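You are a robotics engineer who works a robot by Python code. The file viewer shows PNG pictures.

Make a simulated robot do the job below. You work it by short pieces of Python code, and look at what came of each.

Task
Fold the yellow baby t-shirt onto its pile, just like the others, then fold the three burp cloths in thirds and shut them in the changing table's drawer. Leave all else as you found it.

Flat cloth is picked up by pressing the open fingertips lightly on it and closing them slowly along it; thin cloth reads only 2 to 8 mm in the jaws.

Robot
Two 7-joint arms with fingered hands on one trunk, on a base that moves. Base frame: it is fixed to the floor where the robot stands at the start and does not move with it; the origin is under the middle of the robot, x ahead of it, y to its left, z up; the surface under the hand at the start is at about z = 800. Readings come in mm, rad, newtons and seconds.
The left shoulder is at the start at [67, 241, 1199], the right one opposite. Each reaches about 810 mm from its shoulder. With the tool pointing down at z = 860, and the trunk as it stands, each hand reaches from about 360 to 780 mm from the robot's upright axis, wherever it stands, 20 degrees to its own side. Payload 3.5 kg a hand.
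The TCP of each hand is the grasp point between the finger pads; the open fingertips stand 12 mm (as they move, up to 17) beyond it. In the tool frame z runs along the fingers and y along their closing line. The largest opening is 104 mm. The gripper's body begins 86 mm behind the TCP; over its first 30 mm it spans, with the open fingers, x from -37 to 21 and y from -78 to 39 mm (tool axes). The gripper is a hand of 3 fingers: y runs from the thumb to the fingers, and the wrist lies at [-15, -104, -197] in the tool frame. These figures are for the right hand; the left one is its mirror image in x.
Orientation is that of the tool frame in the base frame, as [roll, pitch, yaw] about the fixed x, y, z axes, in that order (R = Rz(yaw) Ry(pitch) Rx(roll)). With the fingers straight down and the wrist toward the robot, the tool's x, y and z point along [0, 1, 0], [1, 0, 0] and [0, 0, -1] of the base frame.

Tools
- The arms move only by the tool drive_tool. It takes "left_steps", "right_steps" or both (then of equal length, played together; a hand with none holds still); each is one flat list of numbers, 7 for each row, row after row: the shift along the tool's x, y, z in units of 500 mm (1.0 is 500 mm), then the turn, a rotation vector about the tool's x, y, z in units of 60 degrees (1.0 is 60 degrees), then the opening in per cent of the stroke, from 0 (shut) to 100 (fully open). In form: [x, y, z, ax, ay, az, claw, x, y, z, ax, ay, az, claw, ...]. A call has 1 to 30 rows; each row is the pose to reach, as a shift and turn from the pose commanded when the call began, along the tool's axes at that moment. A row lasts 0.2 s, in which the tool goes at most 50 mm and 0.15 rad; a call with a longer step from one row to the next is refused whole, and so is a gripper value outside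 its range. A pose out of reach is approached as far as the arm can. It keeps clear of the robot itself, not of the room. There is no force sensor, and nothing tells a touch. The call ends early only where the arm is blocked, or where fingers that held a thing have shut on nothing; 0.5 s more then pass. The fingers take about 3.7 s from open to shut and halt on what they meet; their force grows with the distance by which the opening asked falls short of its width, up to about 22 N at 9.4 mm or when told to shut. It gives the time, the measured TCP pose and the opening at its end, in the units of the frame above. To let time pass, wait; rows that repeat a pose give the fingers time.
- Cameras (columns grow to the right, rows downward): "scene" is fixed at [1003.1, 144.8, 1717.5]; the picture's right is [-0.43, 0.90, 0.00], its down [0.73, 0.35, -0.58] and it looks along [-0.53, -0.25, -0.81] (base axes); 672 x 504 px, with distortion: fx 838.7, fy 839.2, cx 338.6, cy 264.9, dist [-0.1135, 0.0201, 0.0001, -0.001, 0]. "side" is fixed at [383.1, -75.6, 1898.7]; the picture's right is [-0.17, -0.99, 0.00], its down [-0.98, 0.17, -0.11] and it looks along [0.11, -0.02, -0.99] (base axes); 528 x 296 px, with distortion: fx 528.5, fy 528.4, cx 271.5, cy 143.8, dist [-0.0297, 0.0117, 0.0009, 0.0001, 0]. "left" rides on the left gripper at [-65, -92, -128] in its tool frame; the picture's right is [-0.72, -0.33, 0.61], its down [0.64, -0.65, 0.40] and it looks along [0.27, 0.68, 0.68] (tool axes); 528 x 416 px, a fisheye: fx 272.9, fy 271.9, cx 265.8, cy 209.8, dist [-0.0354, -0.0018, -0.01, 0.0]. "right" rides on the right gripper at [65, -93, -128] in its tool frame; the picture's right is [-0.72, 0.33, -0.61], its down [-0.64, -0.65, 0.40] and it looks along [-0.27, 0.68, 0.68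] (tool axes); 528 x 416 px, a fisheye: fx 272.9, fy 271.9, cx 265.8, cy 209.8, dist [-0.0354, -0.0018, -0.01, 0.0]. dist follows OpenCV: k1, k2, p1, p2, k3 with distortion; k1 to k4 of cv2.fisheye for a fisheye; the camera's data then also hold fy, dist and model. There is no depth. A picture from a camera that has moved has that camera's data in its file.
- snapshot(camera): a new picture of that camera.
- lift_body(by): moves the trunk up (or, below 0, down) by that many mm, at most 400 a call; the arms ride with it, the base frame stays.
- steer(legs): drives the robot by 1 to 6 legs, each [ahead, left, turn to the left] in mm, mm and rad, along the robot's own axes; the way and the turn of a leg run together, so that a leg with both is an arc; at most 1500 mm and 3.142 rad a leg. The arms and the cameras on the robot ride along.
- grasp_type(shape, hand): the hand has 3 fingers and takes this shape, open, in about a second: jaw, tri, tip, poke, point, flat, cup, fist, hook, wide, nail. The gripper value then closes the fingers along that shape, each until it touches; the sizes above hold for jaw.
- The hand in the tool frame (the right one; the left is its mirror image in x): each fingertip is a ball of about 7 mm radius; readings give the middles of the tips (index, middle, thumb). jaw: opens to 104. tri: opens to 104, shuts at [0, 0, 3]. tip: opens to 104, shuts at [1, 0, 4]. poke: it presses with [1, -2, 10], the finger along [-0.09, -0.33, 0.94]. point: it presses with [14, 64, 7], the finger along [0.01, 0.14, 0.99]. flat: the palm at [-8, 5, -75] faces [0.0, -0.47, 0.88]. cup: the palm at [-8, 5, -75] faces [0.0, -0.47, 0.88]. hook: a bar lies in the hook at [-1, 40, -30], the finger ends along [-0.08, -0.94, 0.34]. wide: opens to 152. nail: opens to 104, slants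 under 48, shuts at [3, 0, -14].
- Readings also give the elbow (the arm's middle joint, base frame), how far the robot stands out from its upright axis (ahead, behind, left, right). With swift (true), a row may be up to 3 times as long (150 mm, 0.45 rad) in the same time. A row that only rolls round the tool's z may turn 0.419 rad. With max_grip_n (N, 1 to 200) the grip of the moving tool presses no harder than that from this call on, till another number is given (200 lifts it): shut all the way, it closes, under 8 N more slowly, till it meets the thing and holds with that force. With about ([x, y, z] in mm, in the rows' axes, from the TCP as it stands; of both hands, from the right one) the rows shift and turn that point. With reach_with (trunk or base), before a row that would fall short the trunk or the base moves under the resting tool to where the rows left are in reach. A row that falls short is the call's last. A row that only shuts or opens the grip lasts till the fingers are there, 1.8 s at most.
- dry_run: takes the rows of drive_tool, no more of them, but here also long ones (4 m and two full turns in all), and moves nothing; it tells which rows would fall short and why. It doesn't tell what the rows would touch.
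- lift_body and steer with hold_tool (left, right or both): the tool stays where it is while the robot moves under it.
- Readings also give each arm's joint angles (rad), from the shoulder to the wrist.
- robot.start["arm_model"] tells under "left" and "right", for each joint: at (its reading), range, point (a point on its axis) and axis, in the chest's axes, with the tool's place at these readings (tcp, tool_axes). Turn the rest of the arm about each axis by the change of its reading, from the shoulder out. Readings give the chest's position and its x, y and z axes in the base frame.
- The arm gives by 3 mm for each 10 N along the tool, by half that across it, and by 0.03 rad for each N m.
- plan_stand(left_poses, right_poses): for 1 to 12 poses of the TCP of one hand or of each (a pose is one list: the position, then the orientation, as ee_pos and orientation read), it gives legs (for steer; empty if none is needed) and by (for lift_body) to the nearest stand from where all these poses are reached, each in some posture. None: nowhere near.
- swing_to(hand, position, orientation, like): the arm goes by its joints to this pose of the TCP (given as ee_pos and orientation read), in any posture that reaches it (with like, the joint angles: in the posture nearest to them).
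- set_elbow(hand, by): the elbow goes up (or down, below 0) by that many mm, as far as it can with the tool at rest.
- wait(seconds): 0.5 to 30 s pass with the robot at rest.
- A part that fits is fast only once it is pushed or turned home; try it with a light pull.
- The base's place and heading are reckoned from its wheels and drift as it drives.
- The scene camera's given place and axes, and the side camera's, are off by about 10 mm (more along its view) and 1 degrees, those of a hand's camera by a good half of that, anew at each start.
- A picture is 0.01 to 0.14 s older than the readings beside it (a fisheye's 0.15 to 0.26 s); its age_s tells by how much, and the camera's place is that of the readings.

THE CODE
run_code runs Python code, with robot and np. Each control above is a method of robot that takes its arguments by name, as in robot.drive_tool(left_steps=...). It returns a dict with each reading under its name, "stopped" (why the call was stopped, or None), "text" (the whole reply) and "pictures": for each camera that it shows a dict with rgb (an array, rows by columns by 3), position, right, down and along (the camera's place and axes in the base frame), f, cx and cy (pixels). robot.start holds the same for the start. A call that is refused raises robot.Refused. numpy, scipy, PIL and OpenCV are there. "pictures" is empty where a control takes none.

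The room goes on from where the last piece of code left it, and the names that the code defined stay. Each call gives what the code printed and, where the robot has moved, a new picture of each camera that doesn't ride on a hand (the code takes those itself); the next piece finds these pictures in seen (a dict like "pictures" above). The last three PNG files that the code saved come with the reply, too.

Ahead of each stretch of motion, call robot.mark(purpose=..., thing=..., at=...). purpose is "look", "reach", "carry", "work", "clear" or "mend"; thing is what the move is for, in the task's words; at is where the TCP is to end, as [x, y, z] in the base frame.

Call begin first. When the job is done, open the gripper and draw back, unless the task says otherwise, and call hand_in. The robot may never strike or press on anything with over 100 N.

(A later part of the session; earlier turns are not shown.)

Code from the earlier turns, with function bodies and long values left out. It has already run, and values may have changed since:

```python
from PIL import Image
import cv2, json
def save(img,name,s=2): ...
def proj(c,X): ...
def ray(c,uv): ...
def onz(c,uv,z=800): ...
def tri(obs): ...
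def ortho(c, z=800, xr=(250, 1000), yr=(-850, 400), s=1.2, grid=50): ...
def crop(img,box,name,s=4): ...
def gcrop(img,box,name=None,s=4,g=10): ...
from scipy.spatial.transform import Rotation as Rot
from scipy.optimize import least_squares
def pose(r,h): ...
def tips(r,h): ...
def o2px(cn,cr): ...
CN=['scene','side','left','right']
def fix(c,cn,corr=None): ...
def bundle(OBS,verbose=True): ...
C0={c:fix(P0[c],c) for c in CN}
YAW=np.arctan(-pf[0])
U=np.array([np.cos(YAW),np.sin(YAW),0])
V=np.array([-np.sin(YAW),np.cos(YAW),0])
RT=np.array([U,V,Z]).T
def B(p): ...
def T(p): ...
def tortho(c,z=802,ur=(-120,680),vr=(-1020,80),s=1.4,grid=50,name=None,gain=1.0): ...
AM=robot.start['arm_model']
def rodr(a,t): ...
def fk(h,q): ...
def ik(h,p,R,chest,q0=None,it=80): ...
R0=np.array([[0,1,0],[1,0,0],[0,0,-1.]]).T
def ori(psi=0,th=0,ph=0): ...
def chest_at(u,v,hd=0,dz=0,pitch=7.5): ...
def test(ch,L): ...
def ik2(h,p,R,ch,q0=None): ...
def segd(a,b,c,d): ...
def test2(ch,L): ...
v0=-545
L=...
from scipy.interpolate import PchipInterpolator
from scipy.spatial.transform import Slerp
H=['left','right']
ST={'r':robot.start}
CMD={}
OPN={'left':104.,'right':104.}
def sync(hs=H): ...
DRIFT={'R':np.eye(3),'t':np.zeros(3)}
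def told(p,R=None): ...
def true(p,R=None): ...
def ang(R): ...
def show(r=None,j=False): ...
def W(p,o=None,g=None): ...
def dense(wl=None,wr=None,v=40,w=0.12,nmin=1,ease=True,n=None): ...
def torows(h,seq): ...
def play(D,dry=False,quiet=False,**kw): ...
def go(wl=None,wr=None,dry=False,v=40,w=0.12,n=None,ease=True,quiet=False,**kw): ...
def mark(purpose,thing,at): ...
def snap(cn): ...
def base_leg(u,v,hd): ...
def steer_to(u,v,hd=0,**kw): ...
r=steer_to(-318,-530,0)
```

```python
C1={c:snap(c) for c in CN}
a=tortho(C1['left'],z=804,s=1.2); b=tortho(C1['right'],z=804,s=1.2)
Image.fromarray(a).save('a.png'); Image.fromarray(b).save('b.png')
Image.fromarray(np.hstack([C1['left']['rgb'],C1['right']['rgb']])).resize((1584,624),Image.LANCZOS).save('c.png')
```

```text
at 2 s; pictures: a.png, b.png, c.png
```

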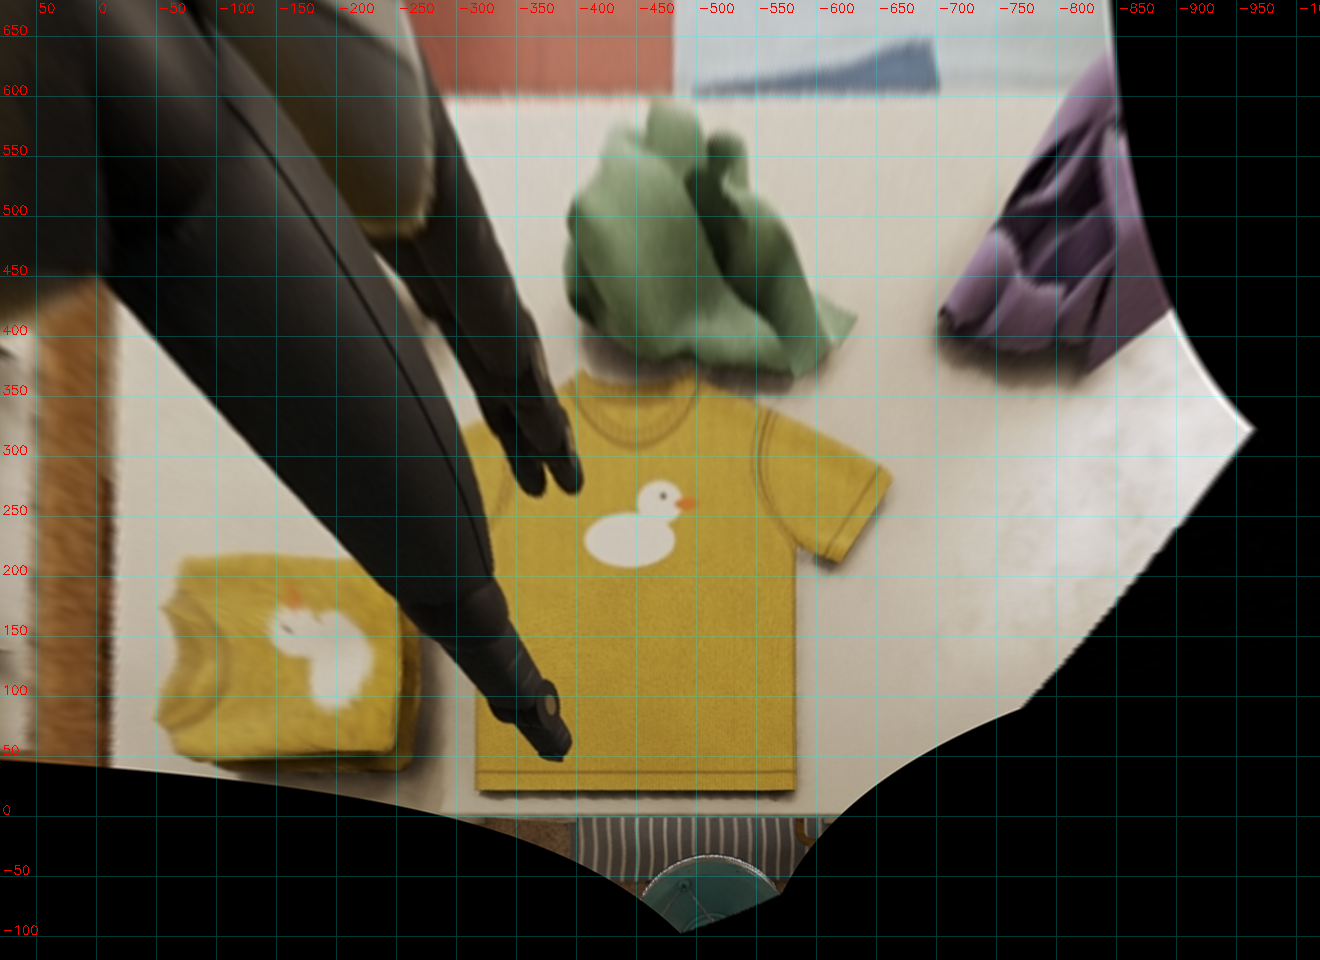

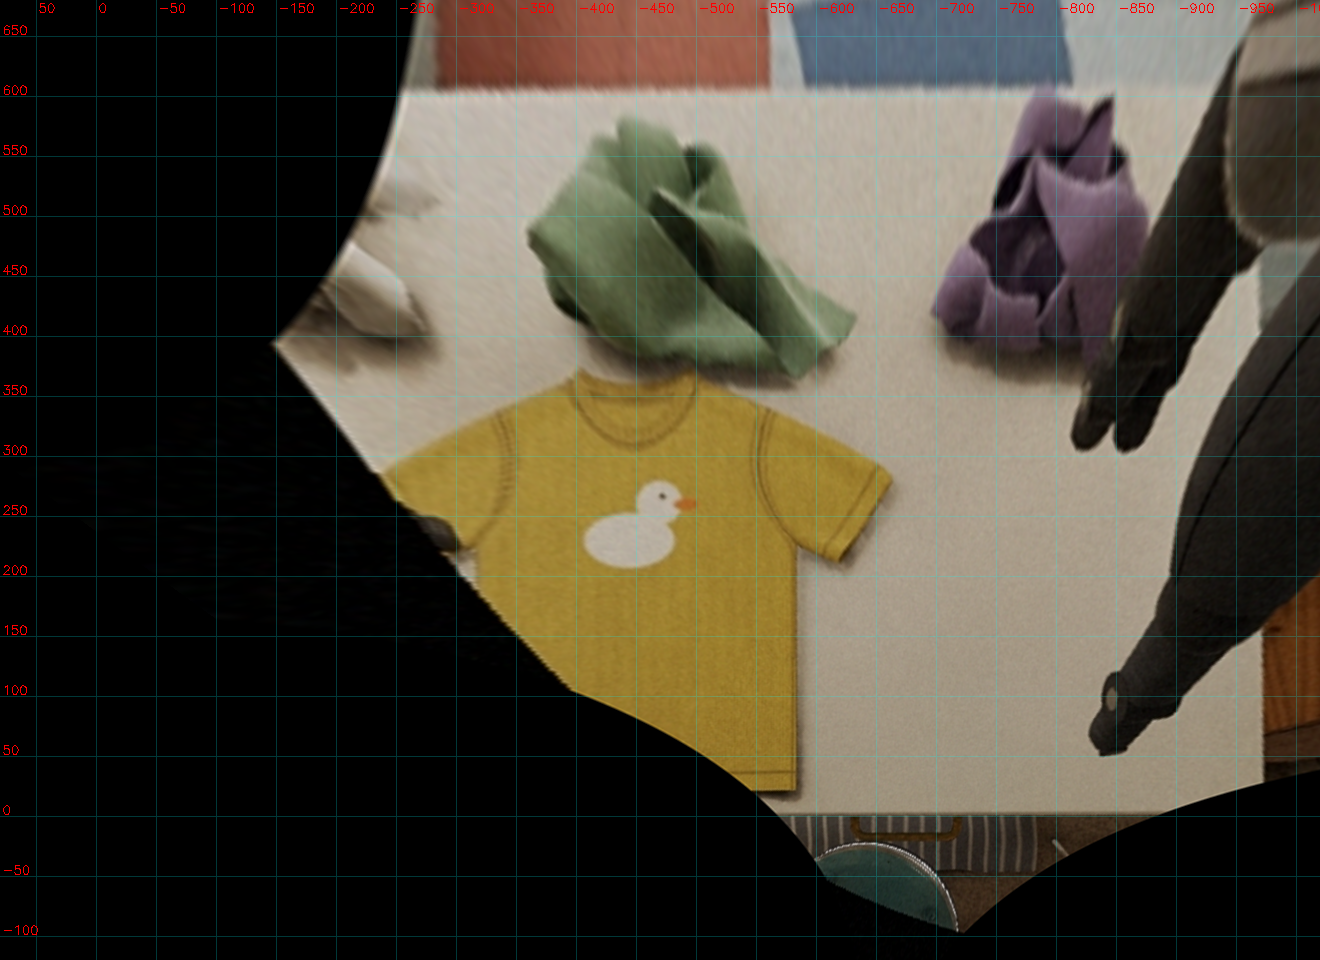

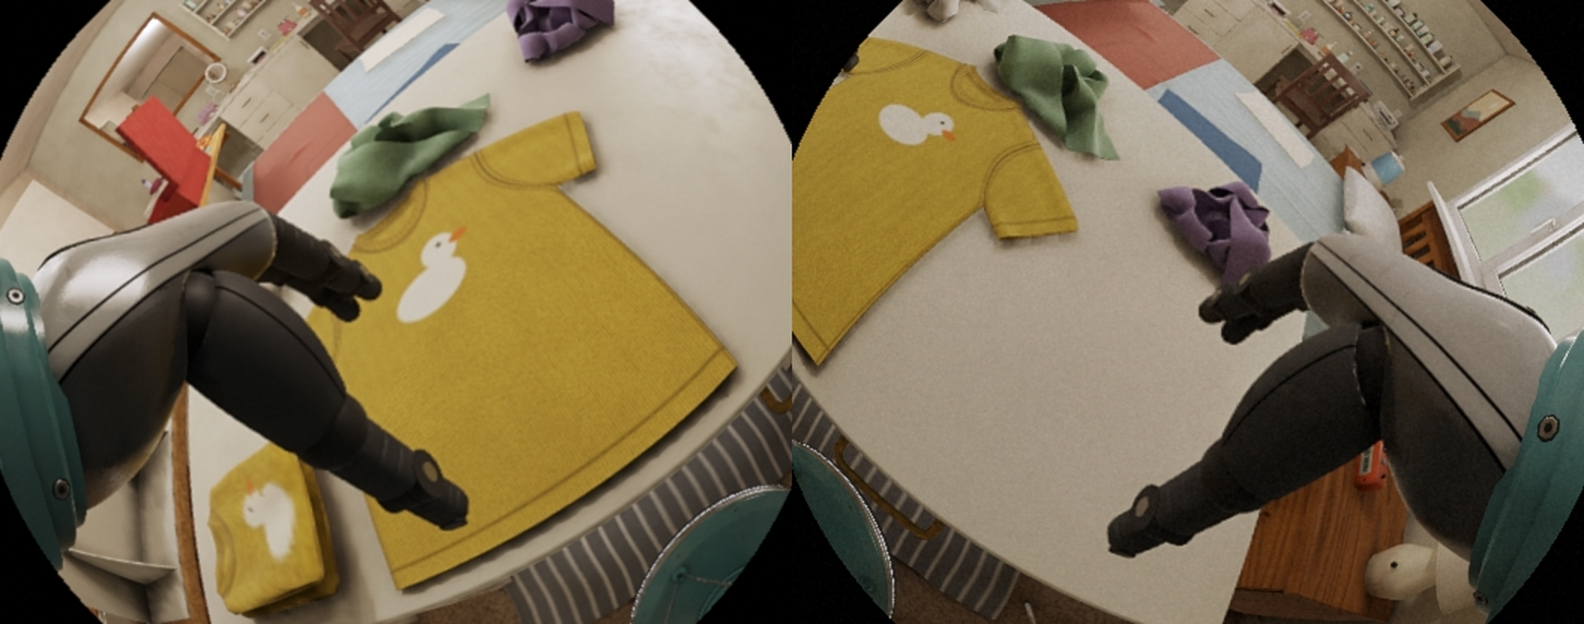

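```python
DRIFT['t']=2.5*V-0.5*U
wl=[W((230,-375,885),(0,0),70),W((307,-339,842),(0,0),48)]
wr=[W((235,-630,900),(0,0),70),W((307,-555,842),(0,0),48)]
go(wl,wr,dry=True)
mark('reach','yellow baby t-shirt',(307,-555,820))
r=go(wl,wr); show(j=True)
C1={c:snap(c) for c in H}
def hands(name='c.png',s=1.5):
    global C1
    C1={c:snap(c) for c in H}
    Image.fromarray(np.hstack([C1['left']['rgb'],C1['right']['rgb']])).resize((int(1056*s),int(416*s)),Image.LANCZOS).save(name)
hands()
```

```text
11 rows: every row is in reach
left fingertips at the last pose, as now bent (base frame): [[750.0, 6.0, 839.0], [748.0, 23.0, 838.0], [633.0, -4.0, 840.0]]
right fingertips at the last pose, as now bent (base frame): [[777.0, -196.0, 839.0], [780.0, -213.0, 838.0], [662.0, -218.0, 840.0]]
t 4.9 stopped None base [98.7, -264.4, 0.141] chest [146.9, -258.1, 1201.5]
  left [ 306.6 -338.6  841.8] [ 0.3 -0.1  0. ] open 48.5 err [-0.4  0.4 -0.2] tipz [837.5 837.6 838.8] elb [ -51. -222.  978.]
  right [ 306.8 -554.7  841.9] [ 0.3 -0.1 -0.1] open 46.7 err [-0.2  0.3 -0.1] tipz [837.1 838.1 839. ] elb [ -13. -745. 1007.]
t 4.9 stopped None base [98.7, -264.4, 0.141] chest [146.9, -258.1, 1201.5]
  left [ 306.6 -338.6  841.8] [ 0.3 -0.1  0. ] open 48.5 err [-0.4  0.4 -0.2] tipz [837.5 837.6 838.8] elb [ -51. -222.  978.]
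     q [0.778, 0.246, -0.483, 1.4, 0.227, -1.293, 0.433] [[-5.9, 30.6, 4.3], [11.1, 31.0, 4.2], [-0.1, -33.6, 3.1]]
  right [ 306.8 -554.7  841.9] [ 0.3 -0.1 -0.1] open 46.7 err [-0.2  0.3 -0.1] tipz [837.1 838.1 839. ] elb [ -13. -745. 1007.]
     q [0.946, 0.005, -0.789, 1.173, 0.129, -1.292, 0.745] [[6.2, 28.6, 4.7], [-10.5, 30.4, 3.8], [0.2, -29.8, 2.9]]
at 5 s; pictures: scene, side, c.png
```

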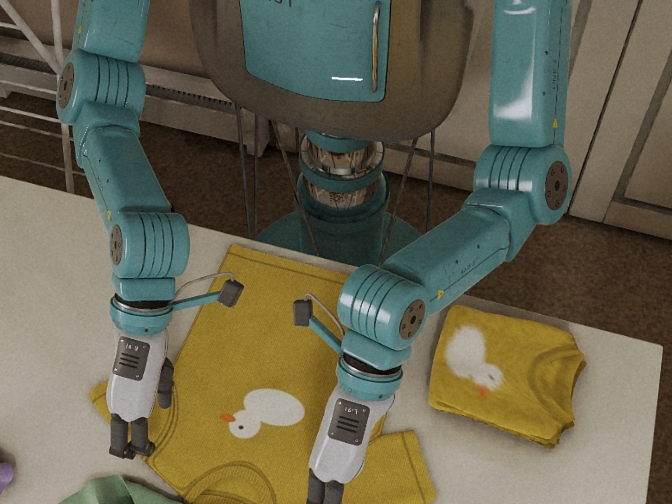

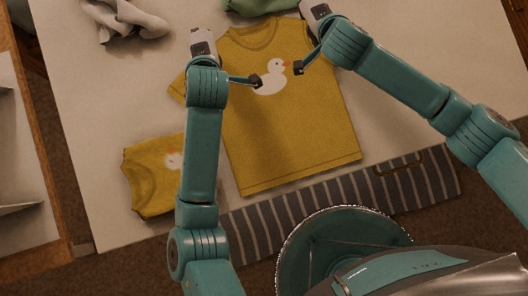

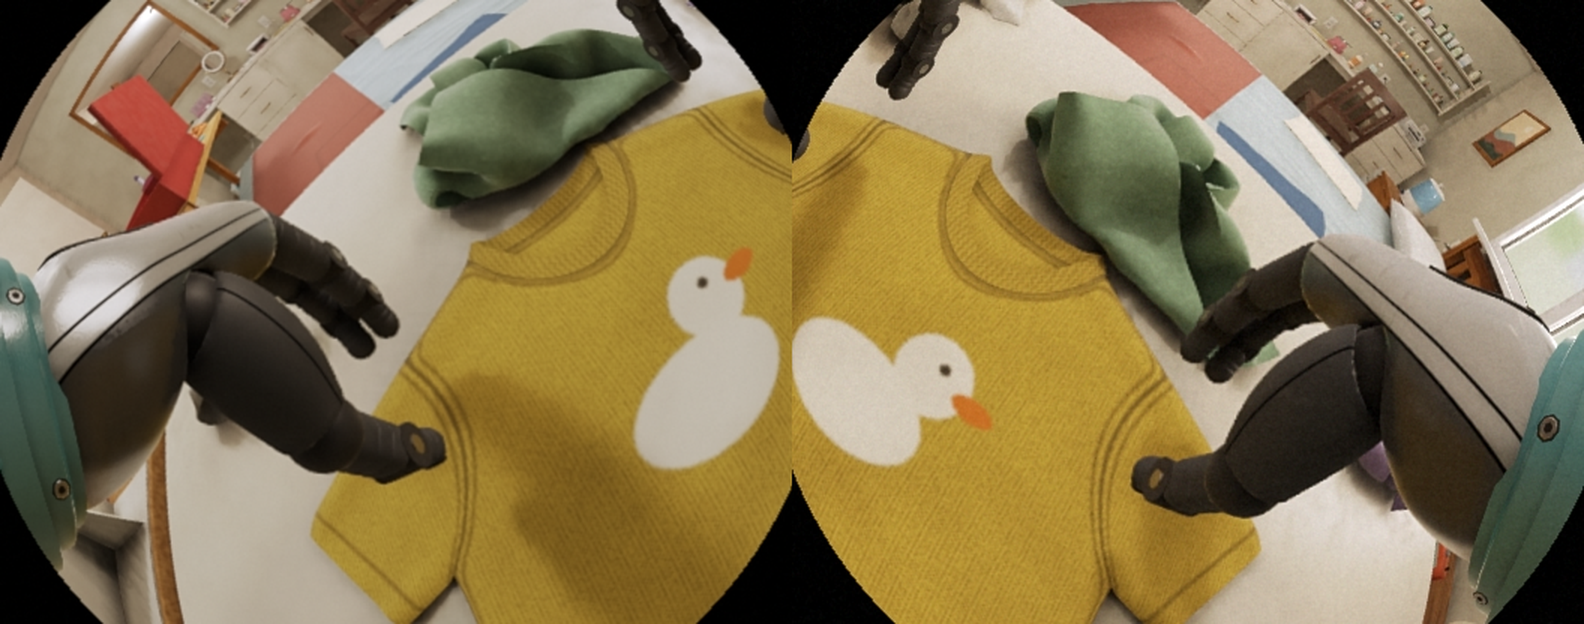

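```python
def hp(x,y,s=1.5):
    h='left' if x<528*s else 'right'
    return (C1[h],np.array([(x-(0 if h=='left' else 528*s)+.5)/s-.5,(y+.5)/s-.5]))
for a,b in [((702,282),(945,370)),((750,249),(992,428)),((471,243),(990,156)),((605,143),(1103,254))]:
    Xp,e=tri([hp(*a),hp(*b)]); print(np.round(T(Xp),1),e)
ims=[]
for h in H:
    ur=(180,440); vr=(-700,-200); s=2.5
    im=tortho(C1[h],z=804,ur=ur,vr=vr,s=s,grid=20)
    for hh in H:
        for t in T(true(tips(ST['r'],hh))): cv2.circle(im,(int((vr[1]-t[1])*s),int((ur[1]-t[0])*s)),int(7*s),(255,0,0),1)
    ims.append(im)
Image.fromarray(np.vstack(ims)).save('a.png')
```

```text
[ 268.1 -467.5  805.5] [[-0.2, -0.2], [-0.1, 0.3]]
[ 261.8 -497.9  804.8] [[-0.4, -0.4], [-0.2, 0.5]]
[ 377.7 -397.4  802.7] [[0.2, 0.1], [0.1, -0.2]]
[ 356.7 -489.1  820.8] [[-3.8, -4.0], [-3.6, 4.5]]
at 5 s; pictures: a.png
```

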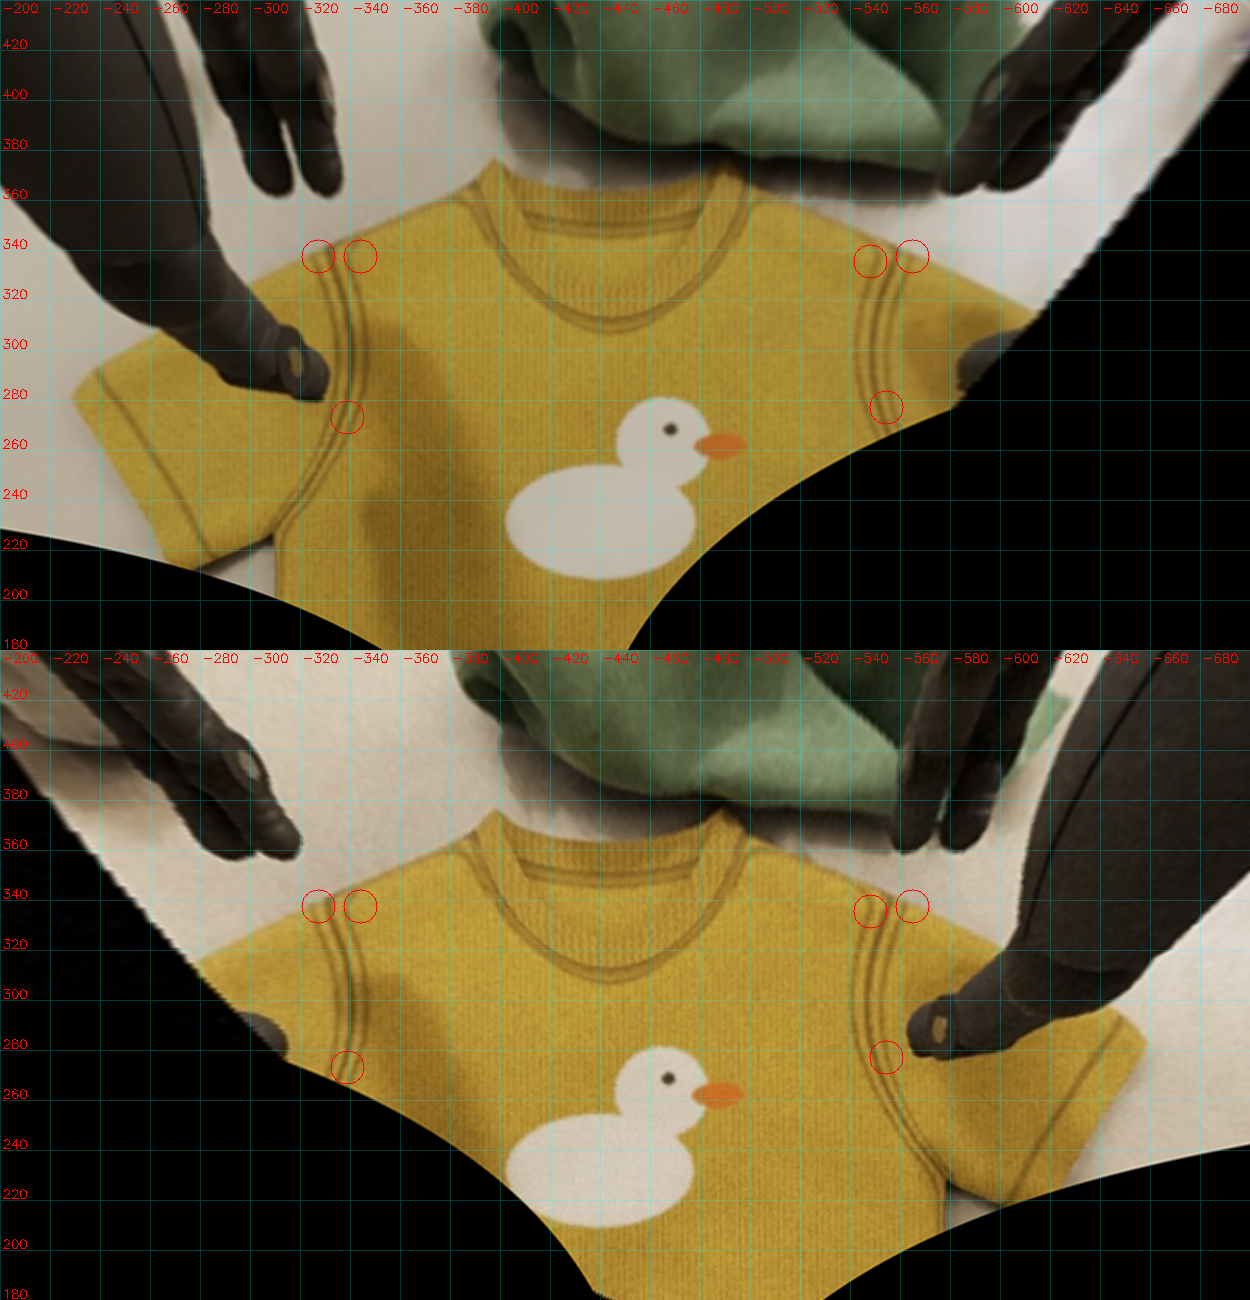

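```python
DRIFT['t']=1.0*V-1.0*U
r=go([W((306,-337.5,812),(0,0))],[W((306,-553.5,812),(0,0))],v=10); show(j=True)
hands()
```

```text
t 6.4 stopped None base [98.7, -264.4, 0.141] chest [146.7, -258.1, 1201.6]
  left [ 305.9 -338.3  813.3] [-0.2  0.   0. ] open 47.8 err [-0.1 -0.8  1.3] tipz [809.4 809.1 810. ] elb [ -58. -226.  972.]
  right [ 305.5 -553.6  813.1] [-0.1 -0.  -0. ] open 47.6 err [-0.5 -0.1  1.1] tipz [809.5 809.3 810. ] elb [ -20. -741. 1001.]
t 6.4 stopped None base [98.7, -264.4, 0.141] chest [146.7, -258.1, 1201.6]
  left [ 305.9 -338.3  813.3] [-0.2  0.   0. ] open 47.8 err [-0.1 -0.8  1.3] tipz [809.4 809.1 810. ] elb [ -58. -226.  972.]
     q [0.749, 0.241, -0.49, 1.339, 0.218, -1.204, 0.422] [[-6.6, 30.6, 3.9], [11.1, 31.0, 4.2], [0.1, -32.0, 3.3]]
  right [ 305.5 -553.6  813.1] [-0.1 -0.  -0. ] open 47.6 err [-0.5 -0.1  1.1] tipz [809.5 809.3 810. ] elb [ -20. -741. 1001.]
     q [0.92, -0.014, -0.801, 1.096, 0.094, -1.21, 0.77] [[5.8, 30.2, 3.6], [-10.5, 30.4, 3.8], [0.1, -31.5, 3.1]]
at 6 s; pictures: scene, side, c.png
```

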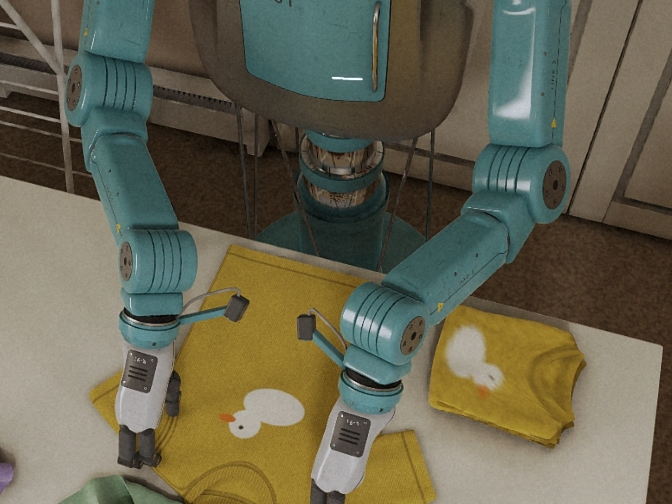

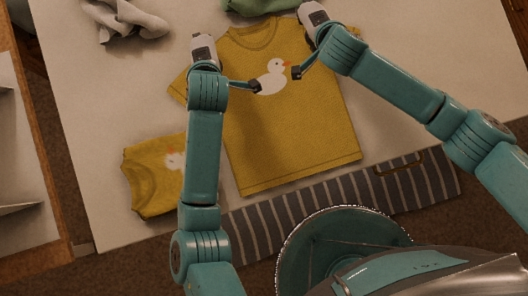

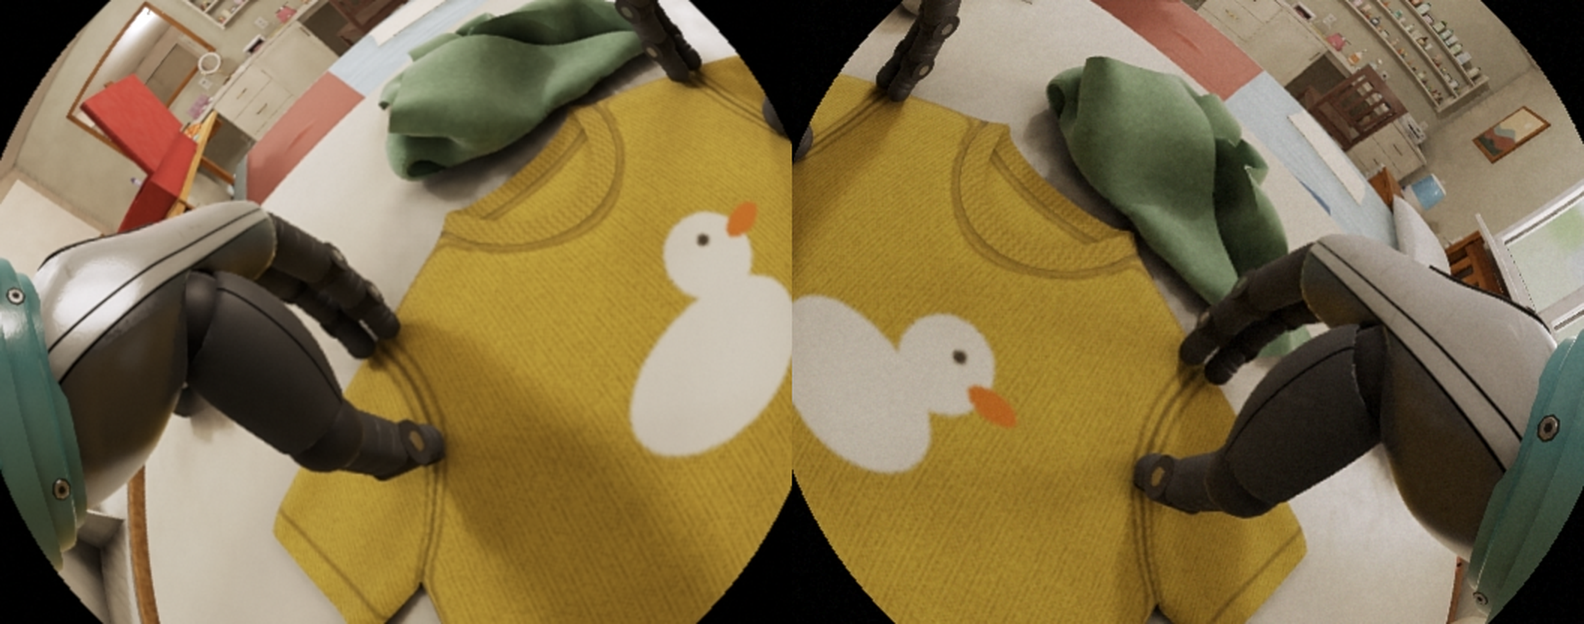

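```python
def shut(hs,shift=None,step=4.5,hold=2,quiet=False,**kw):
    # close along the cloth; shift = {hand: table-frame travel of the TCP while closing}
    g0=max(OPN[h] for h in hs); n=max(1,int(np.ceil((g0-13)/step))); D={}
    for h in hs:
        p,R=CMD[h]; s=np.zeros(3) if not shift or h not in shift else RT@np.array(shift[h],float)
        gs=list(np.linspace(OPN[h],13,n+1)[1:])+[0]*(hold+1)
        D[h]=[(p+s*min(1,(OPN[h]-g)/max(OPN[h]-4,1)),R,g) for g in gs]
    return play(D,quiet=quiet,**kw)
r=shut(H); show(j=True); hands()
```

```text
t 9.3 stopped None base [98.7, -264.4, 0.141] chest [146.8, -258.2, 1201.6]
  left [ 305.6 -337.7  812.8] [-0.2  0.1 -0. ] open 8.3 err [-0.4 -0.2  0.8] tipz [809.9 810.1 812.1] elb [ -59. -225.  972.]
  right [ 305.4 -553.7  812.7] [-0.2  0.   0. ] open 9.2 err [-0.6 -0.2  0.7] tipz [809.  811.  812.3] elb [ -20. -741. 1000.]
t 9.3 stopped None base [98.7, -264.4, 0.141] chest [146.8, -258.2, 1201.6]
  left [ 305.6 -337.7  812.8] [-0.2  0.1 -0. ] open 8.3 err [-0.4 -0.2  0.8] tipz [809.9 810.1 812.1] elb [ -59. -225.  972.]
     q [0.747, 0.243, -0.489, 1.34, 0.218, -1.203, 0.422] [[-5.7, 9.9, 2.9], [11.0, 8.9, 2.7], [-1.1, -5.8, 0.7]]
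  right [ 305.4 -553.7  812.7] [-0.2  0.   0. ] open 9.2 err [-0.6 -0.2  0.7] tipz [809.  811.  812.3] elb [ -20. -741. 1000.]
     q [0.918, -0.014, -0.801, 1.096, 0.094, -1.21, 0.77] [[4.0, 10.6, 3.7], [-10.3, 8.3, 1.7], [0.9, -6.0, 0.4]]
at 9 s; pictures: scene, side, c.png
```

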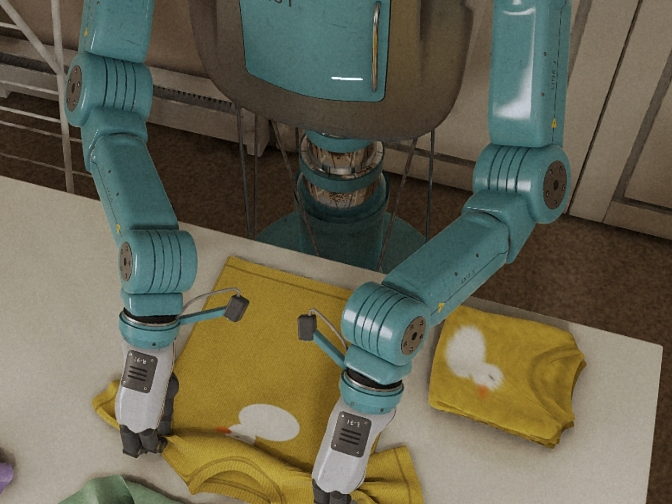

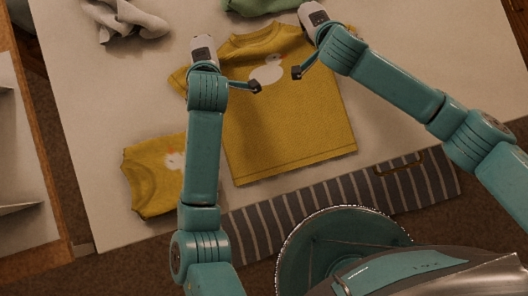

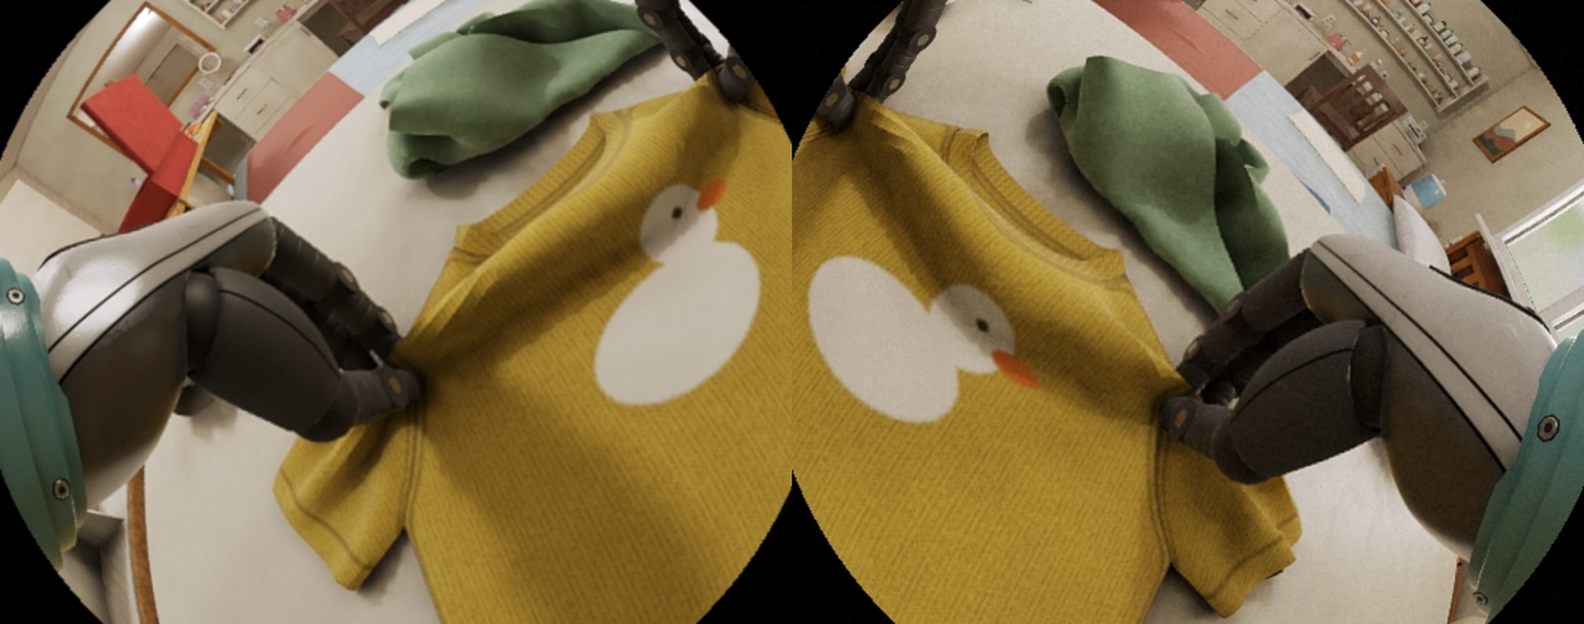

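```python
v0=-545
def both(u,vc,z,half,th=0,psi=0,g=None):
    return W((u,vc+half,z),(-psi,th),g),W((u,vc-half,z),(psi,th),g)
wp=[both(290,-446,900,108,5),both(290,-480,1010,109,25),both(330,v0,1100,109,40)]
wl=[a for a,b in wp]; wr=[b for a,b in wp]
go(wl,wr,dry=True)
mark('work','yellow baby t-shirt',(330,v0-109,1100))
r=go(wl,wr,v=30); hands()
```

```text
10 rows: every row is in reach
left fingertips at the last pose, as now bent (base frame): [[738.0, -91.0, 1104.0], [735.0, -76.0, 1103.0], [724.0, -89.0, 1095.0]]
right fingertips at the last pose, as now bent (base frame): [[766.0, -298.0, 1104.0], [766.0, -314.0, 1104.0], [753.0, -303.0, 1097.0]]
t 12.3 stopped None base [98.7, -264.4, 0.141] chest [146.9, -257.9, 1201.6]
  left [ 329.8 -436.  1100.3] [-0.1 39.8 -0. ] open 4.8 err [-0.2  0.   0.3] tipz [1103.5 1103.  1096.4] elb [ -10. -239. 1019.]
  right [ 330.4 -653.9 1100. ] [ 0.2 39.7  0.1] open 9.2 err [ 0.4  0.1 -0. ] tipz [1103.9 1104.  1097.2] elb [ -14. -854. 1027.]
at 12 s; pictures: scene, side, c.png
```

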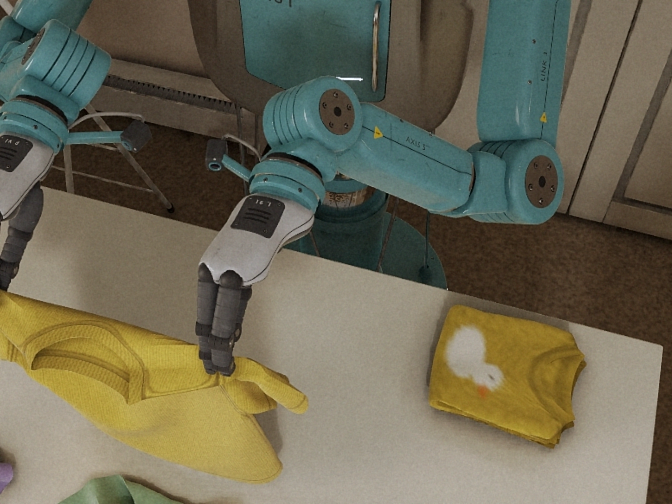

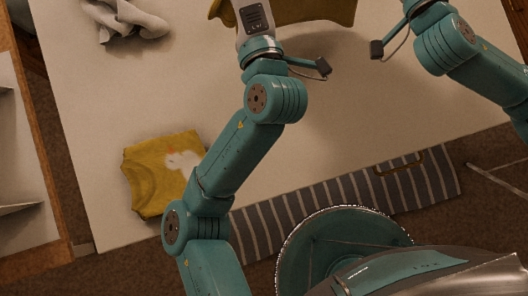

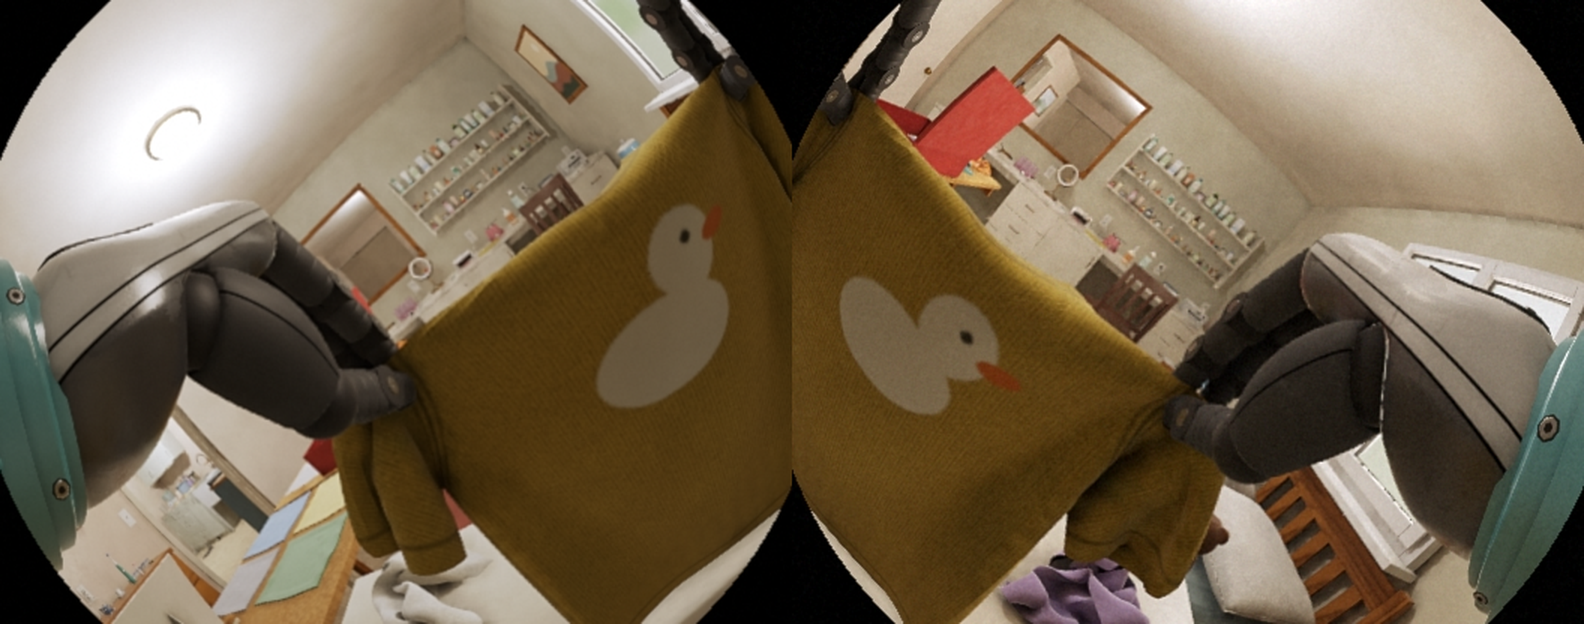

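```python
wp=[both(328,v0,1060,109,40),both(285,v0,1010,109,36),both(170,v0,900,109,28),both(90,v0,835,109,22),both(52,v0,820,109,20)]
wl=[a for a,b in wp]; wr=[b for a,b in wp]
go(wl,wr,dry=True)
mark('work','yellow baby t-shirt',(52,v0-109,820))
r=go(wl,wr,v=24); hands()
def views(name='a.png',z=804,ur=(-100,450),vr=(-850,-200),s=1.2,cams=('scene','side'),grid=50):
    global C2
    C2={c:snap(c) for c in cams}
    ims=[tortho(C2[c],z=z,ur=ur,vr=vr,s=s,grid=grid,gain=1.25 if c in('side','scene') else 1) for c in cams]
    if len(ims)==4: im=np.vstack([np.hstack(ims[:2]),np.hstack(ims[2:])])
    else: im=np.hstack(ims)
    Image.fromarray(im).save(name)
views(cams=CN)
```

```text
12 rows: every row is in reach
left fingertips at the last pose, as now bent (base frame): [[463.0, -126.0, 820.0], [459.0, -113.0, 820.0], [448.0, -126.0, 817.0]]
right fingertips at the last pose, as now bent (base frame): [[491.0, -336.0, 821.0], [491.0, -351.0, 821.0], [478.0, -341.0, 819.0]]
t 18.9 stopped None base [98.7, -264.4, 0.141] chest [147.0, -258.1, 1201.5]
  left [  51.7 -436.5  819.9] [ 0.2 19.8  0.1] open 4.8 err [-0.3 -0.5 -0.1] tipz [819.3 819.7 817.5] elb [-239. -178.  916.]
  right [  51.5 -653.9  820.7] [ 0.  19.7  0.2] open 9.2 err [-0.5  0.1  0.7] tipz [820.8 821.9 819. ] elb [-240. -916.  936.]
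at 19 s; pictures: scene, side, c.png, a.png
```

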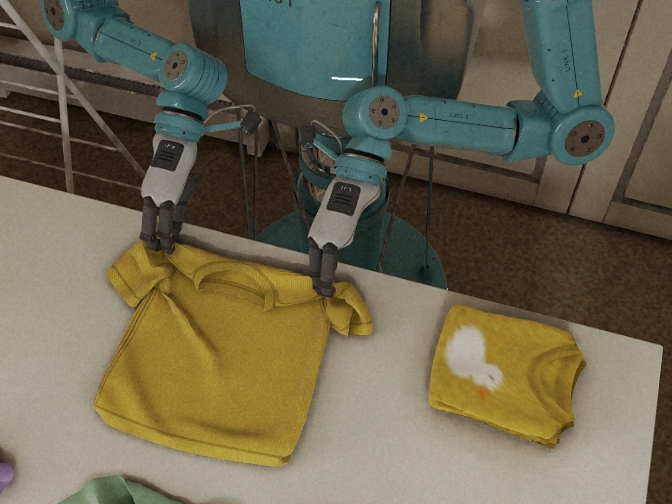

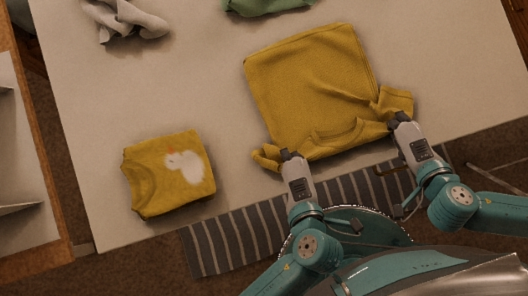

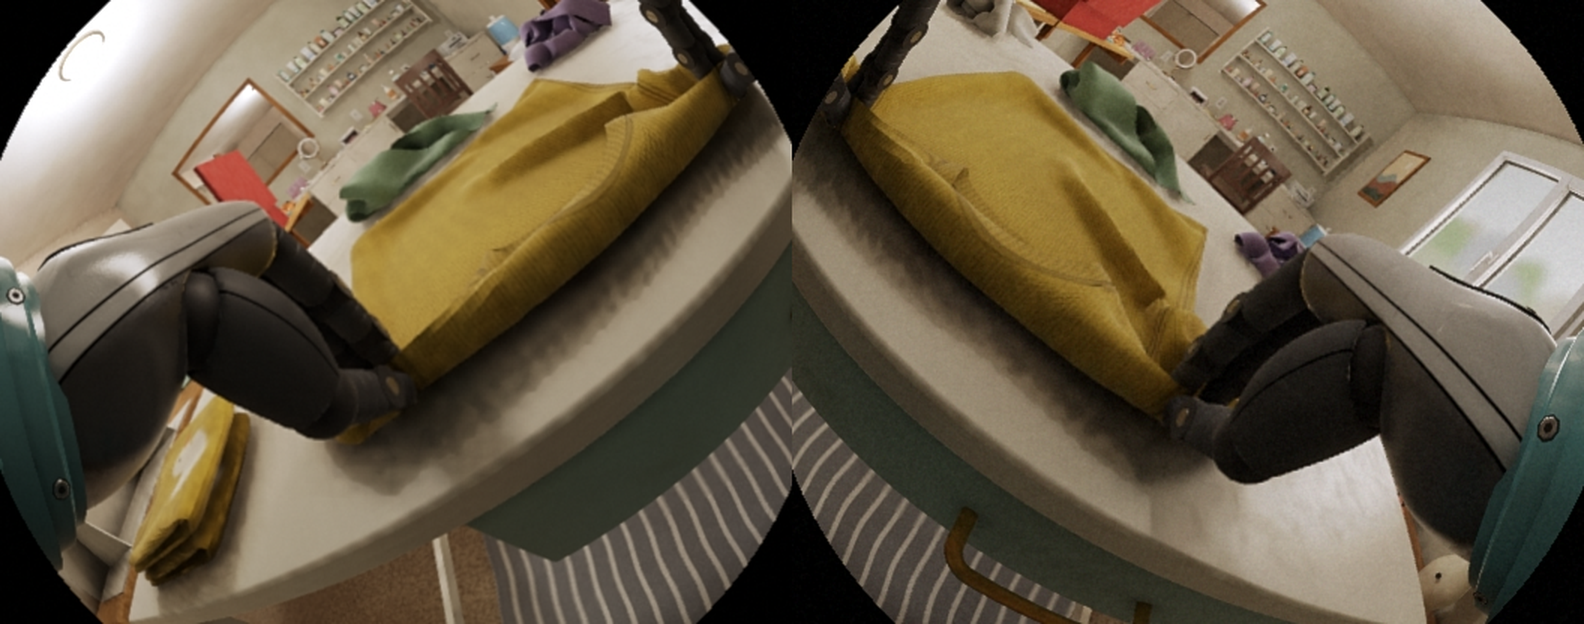

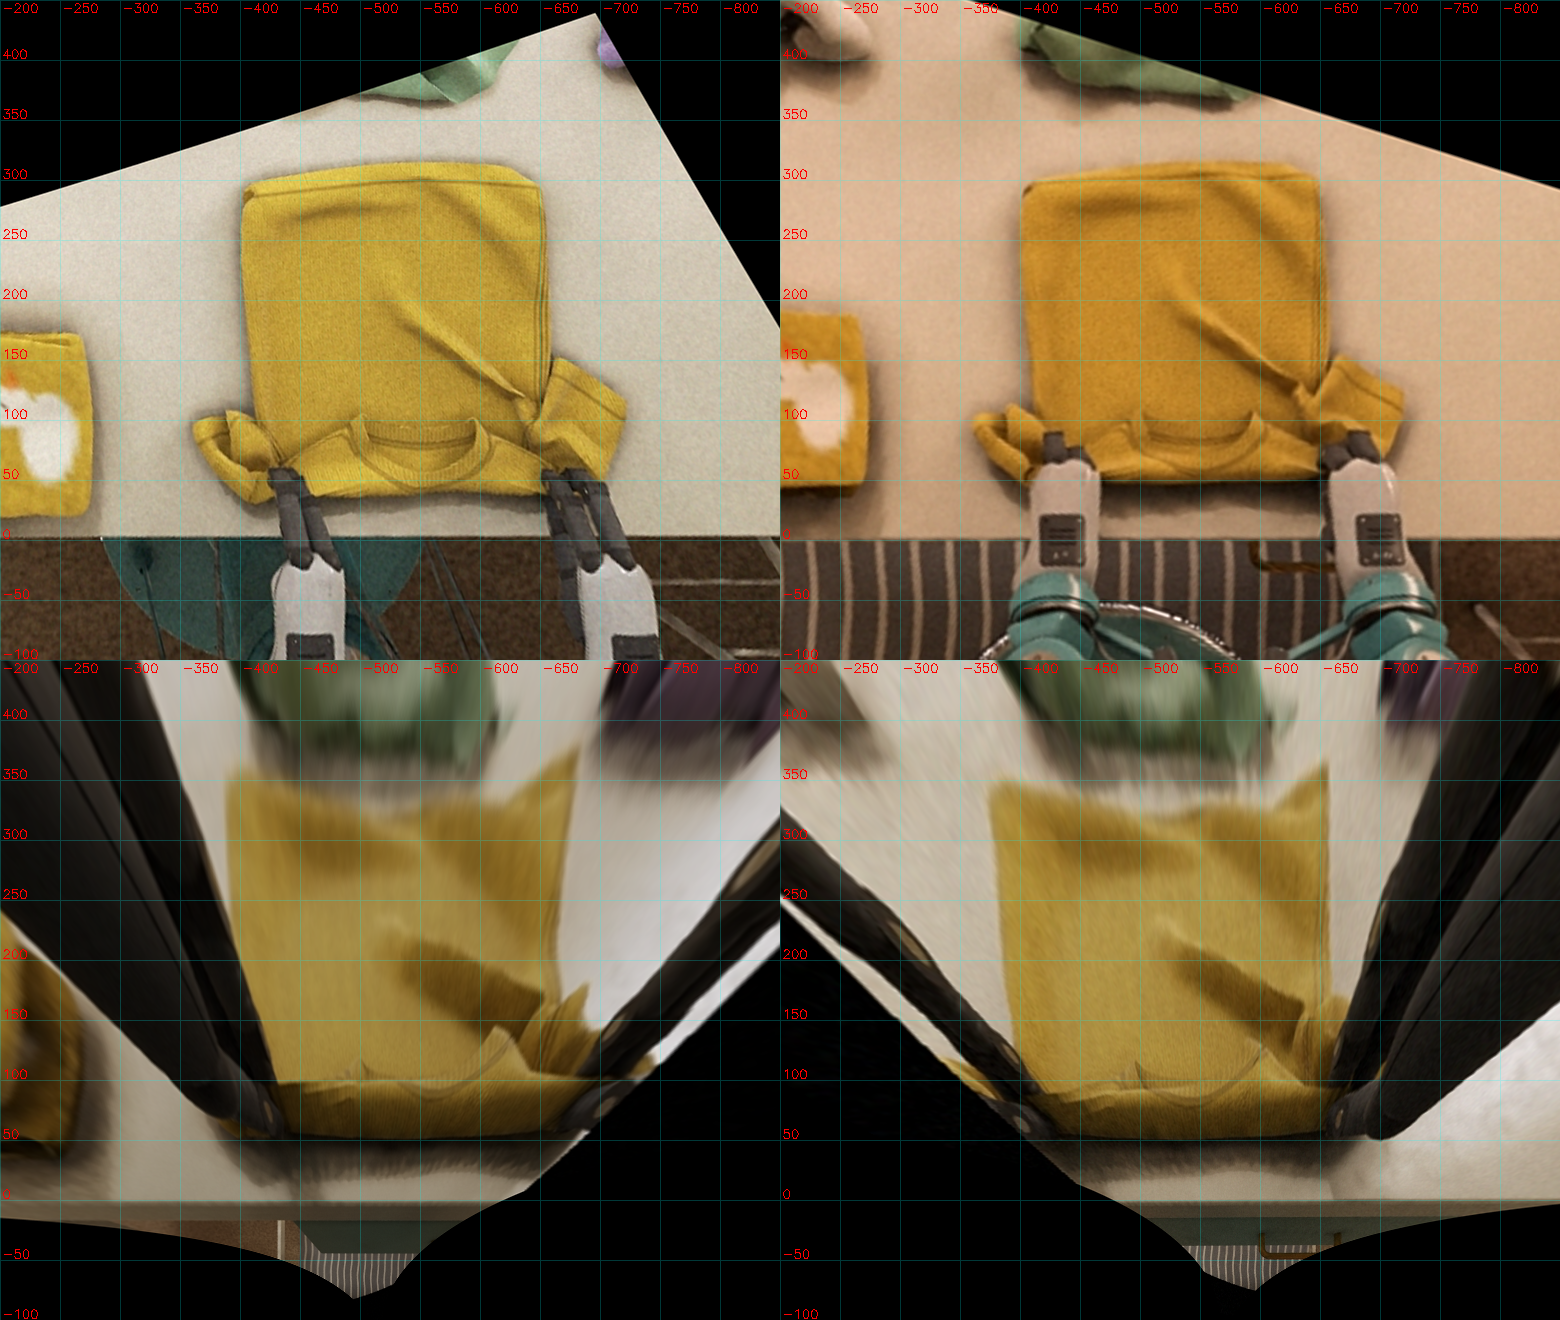

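```python
crop(C2['scene']['rgb'],(80,220,400,480),'a.png',4.5)
crop(C2['side']['rgb'],(230,10,430,190),'b.png',6)
```

```text
at 19 s; pictures: a.png, b.png
```

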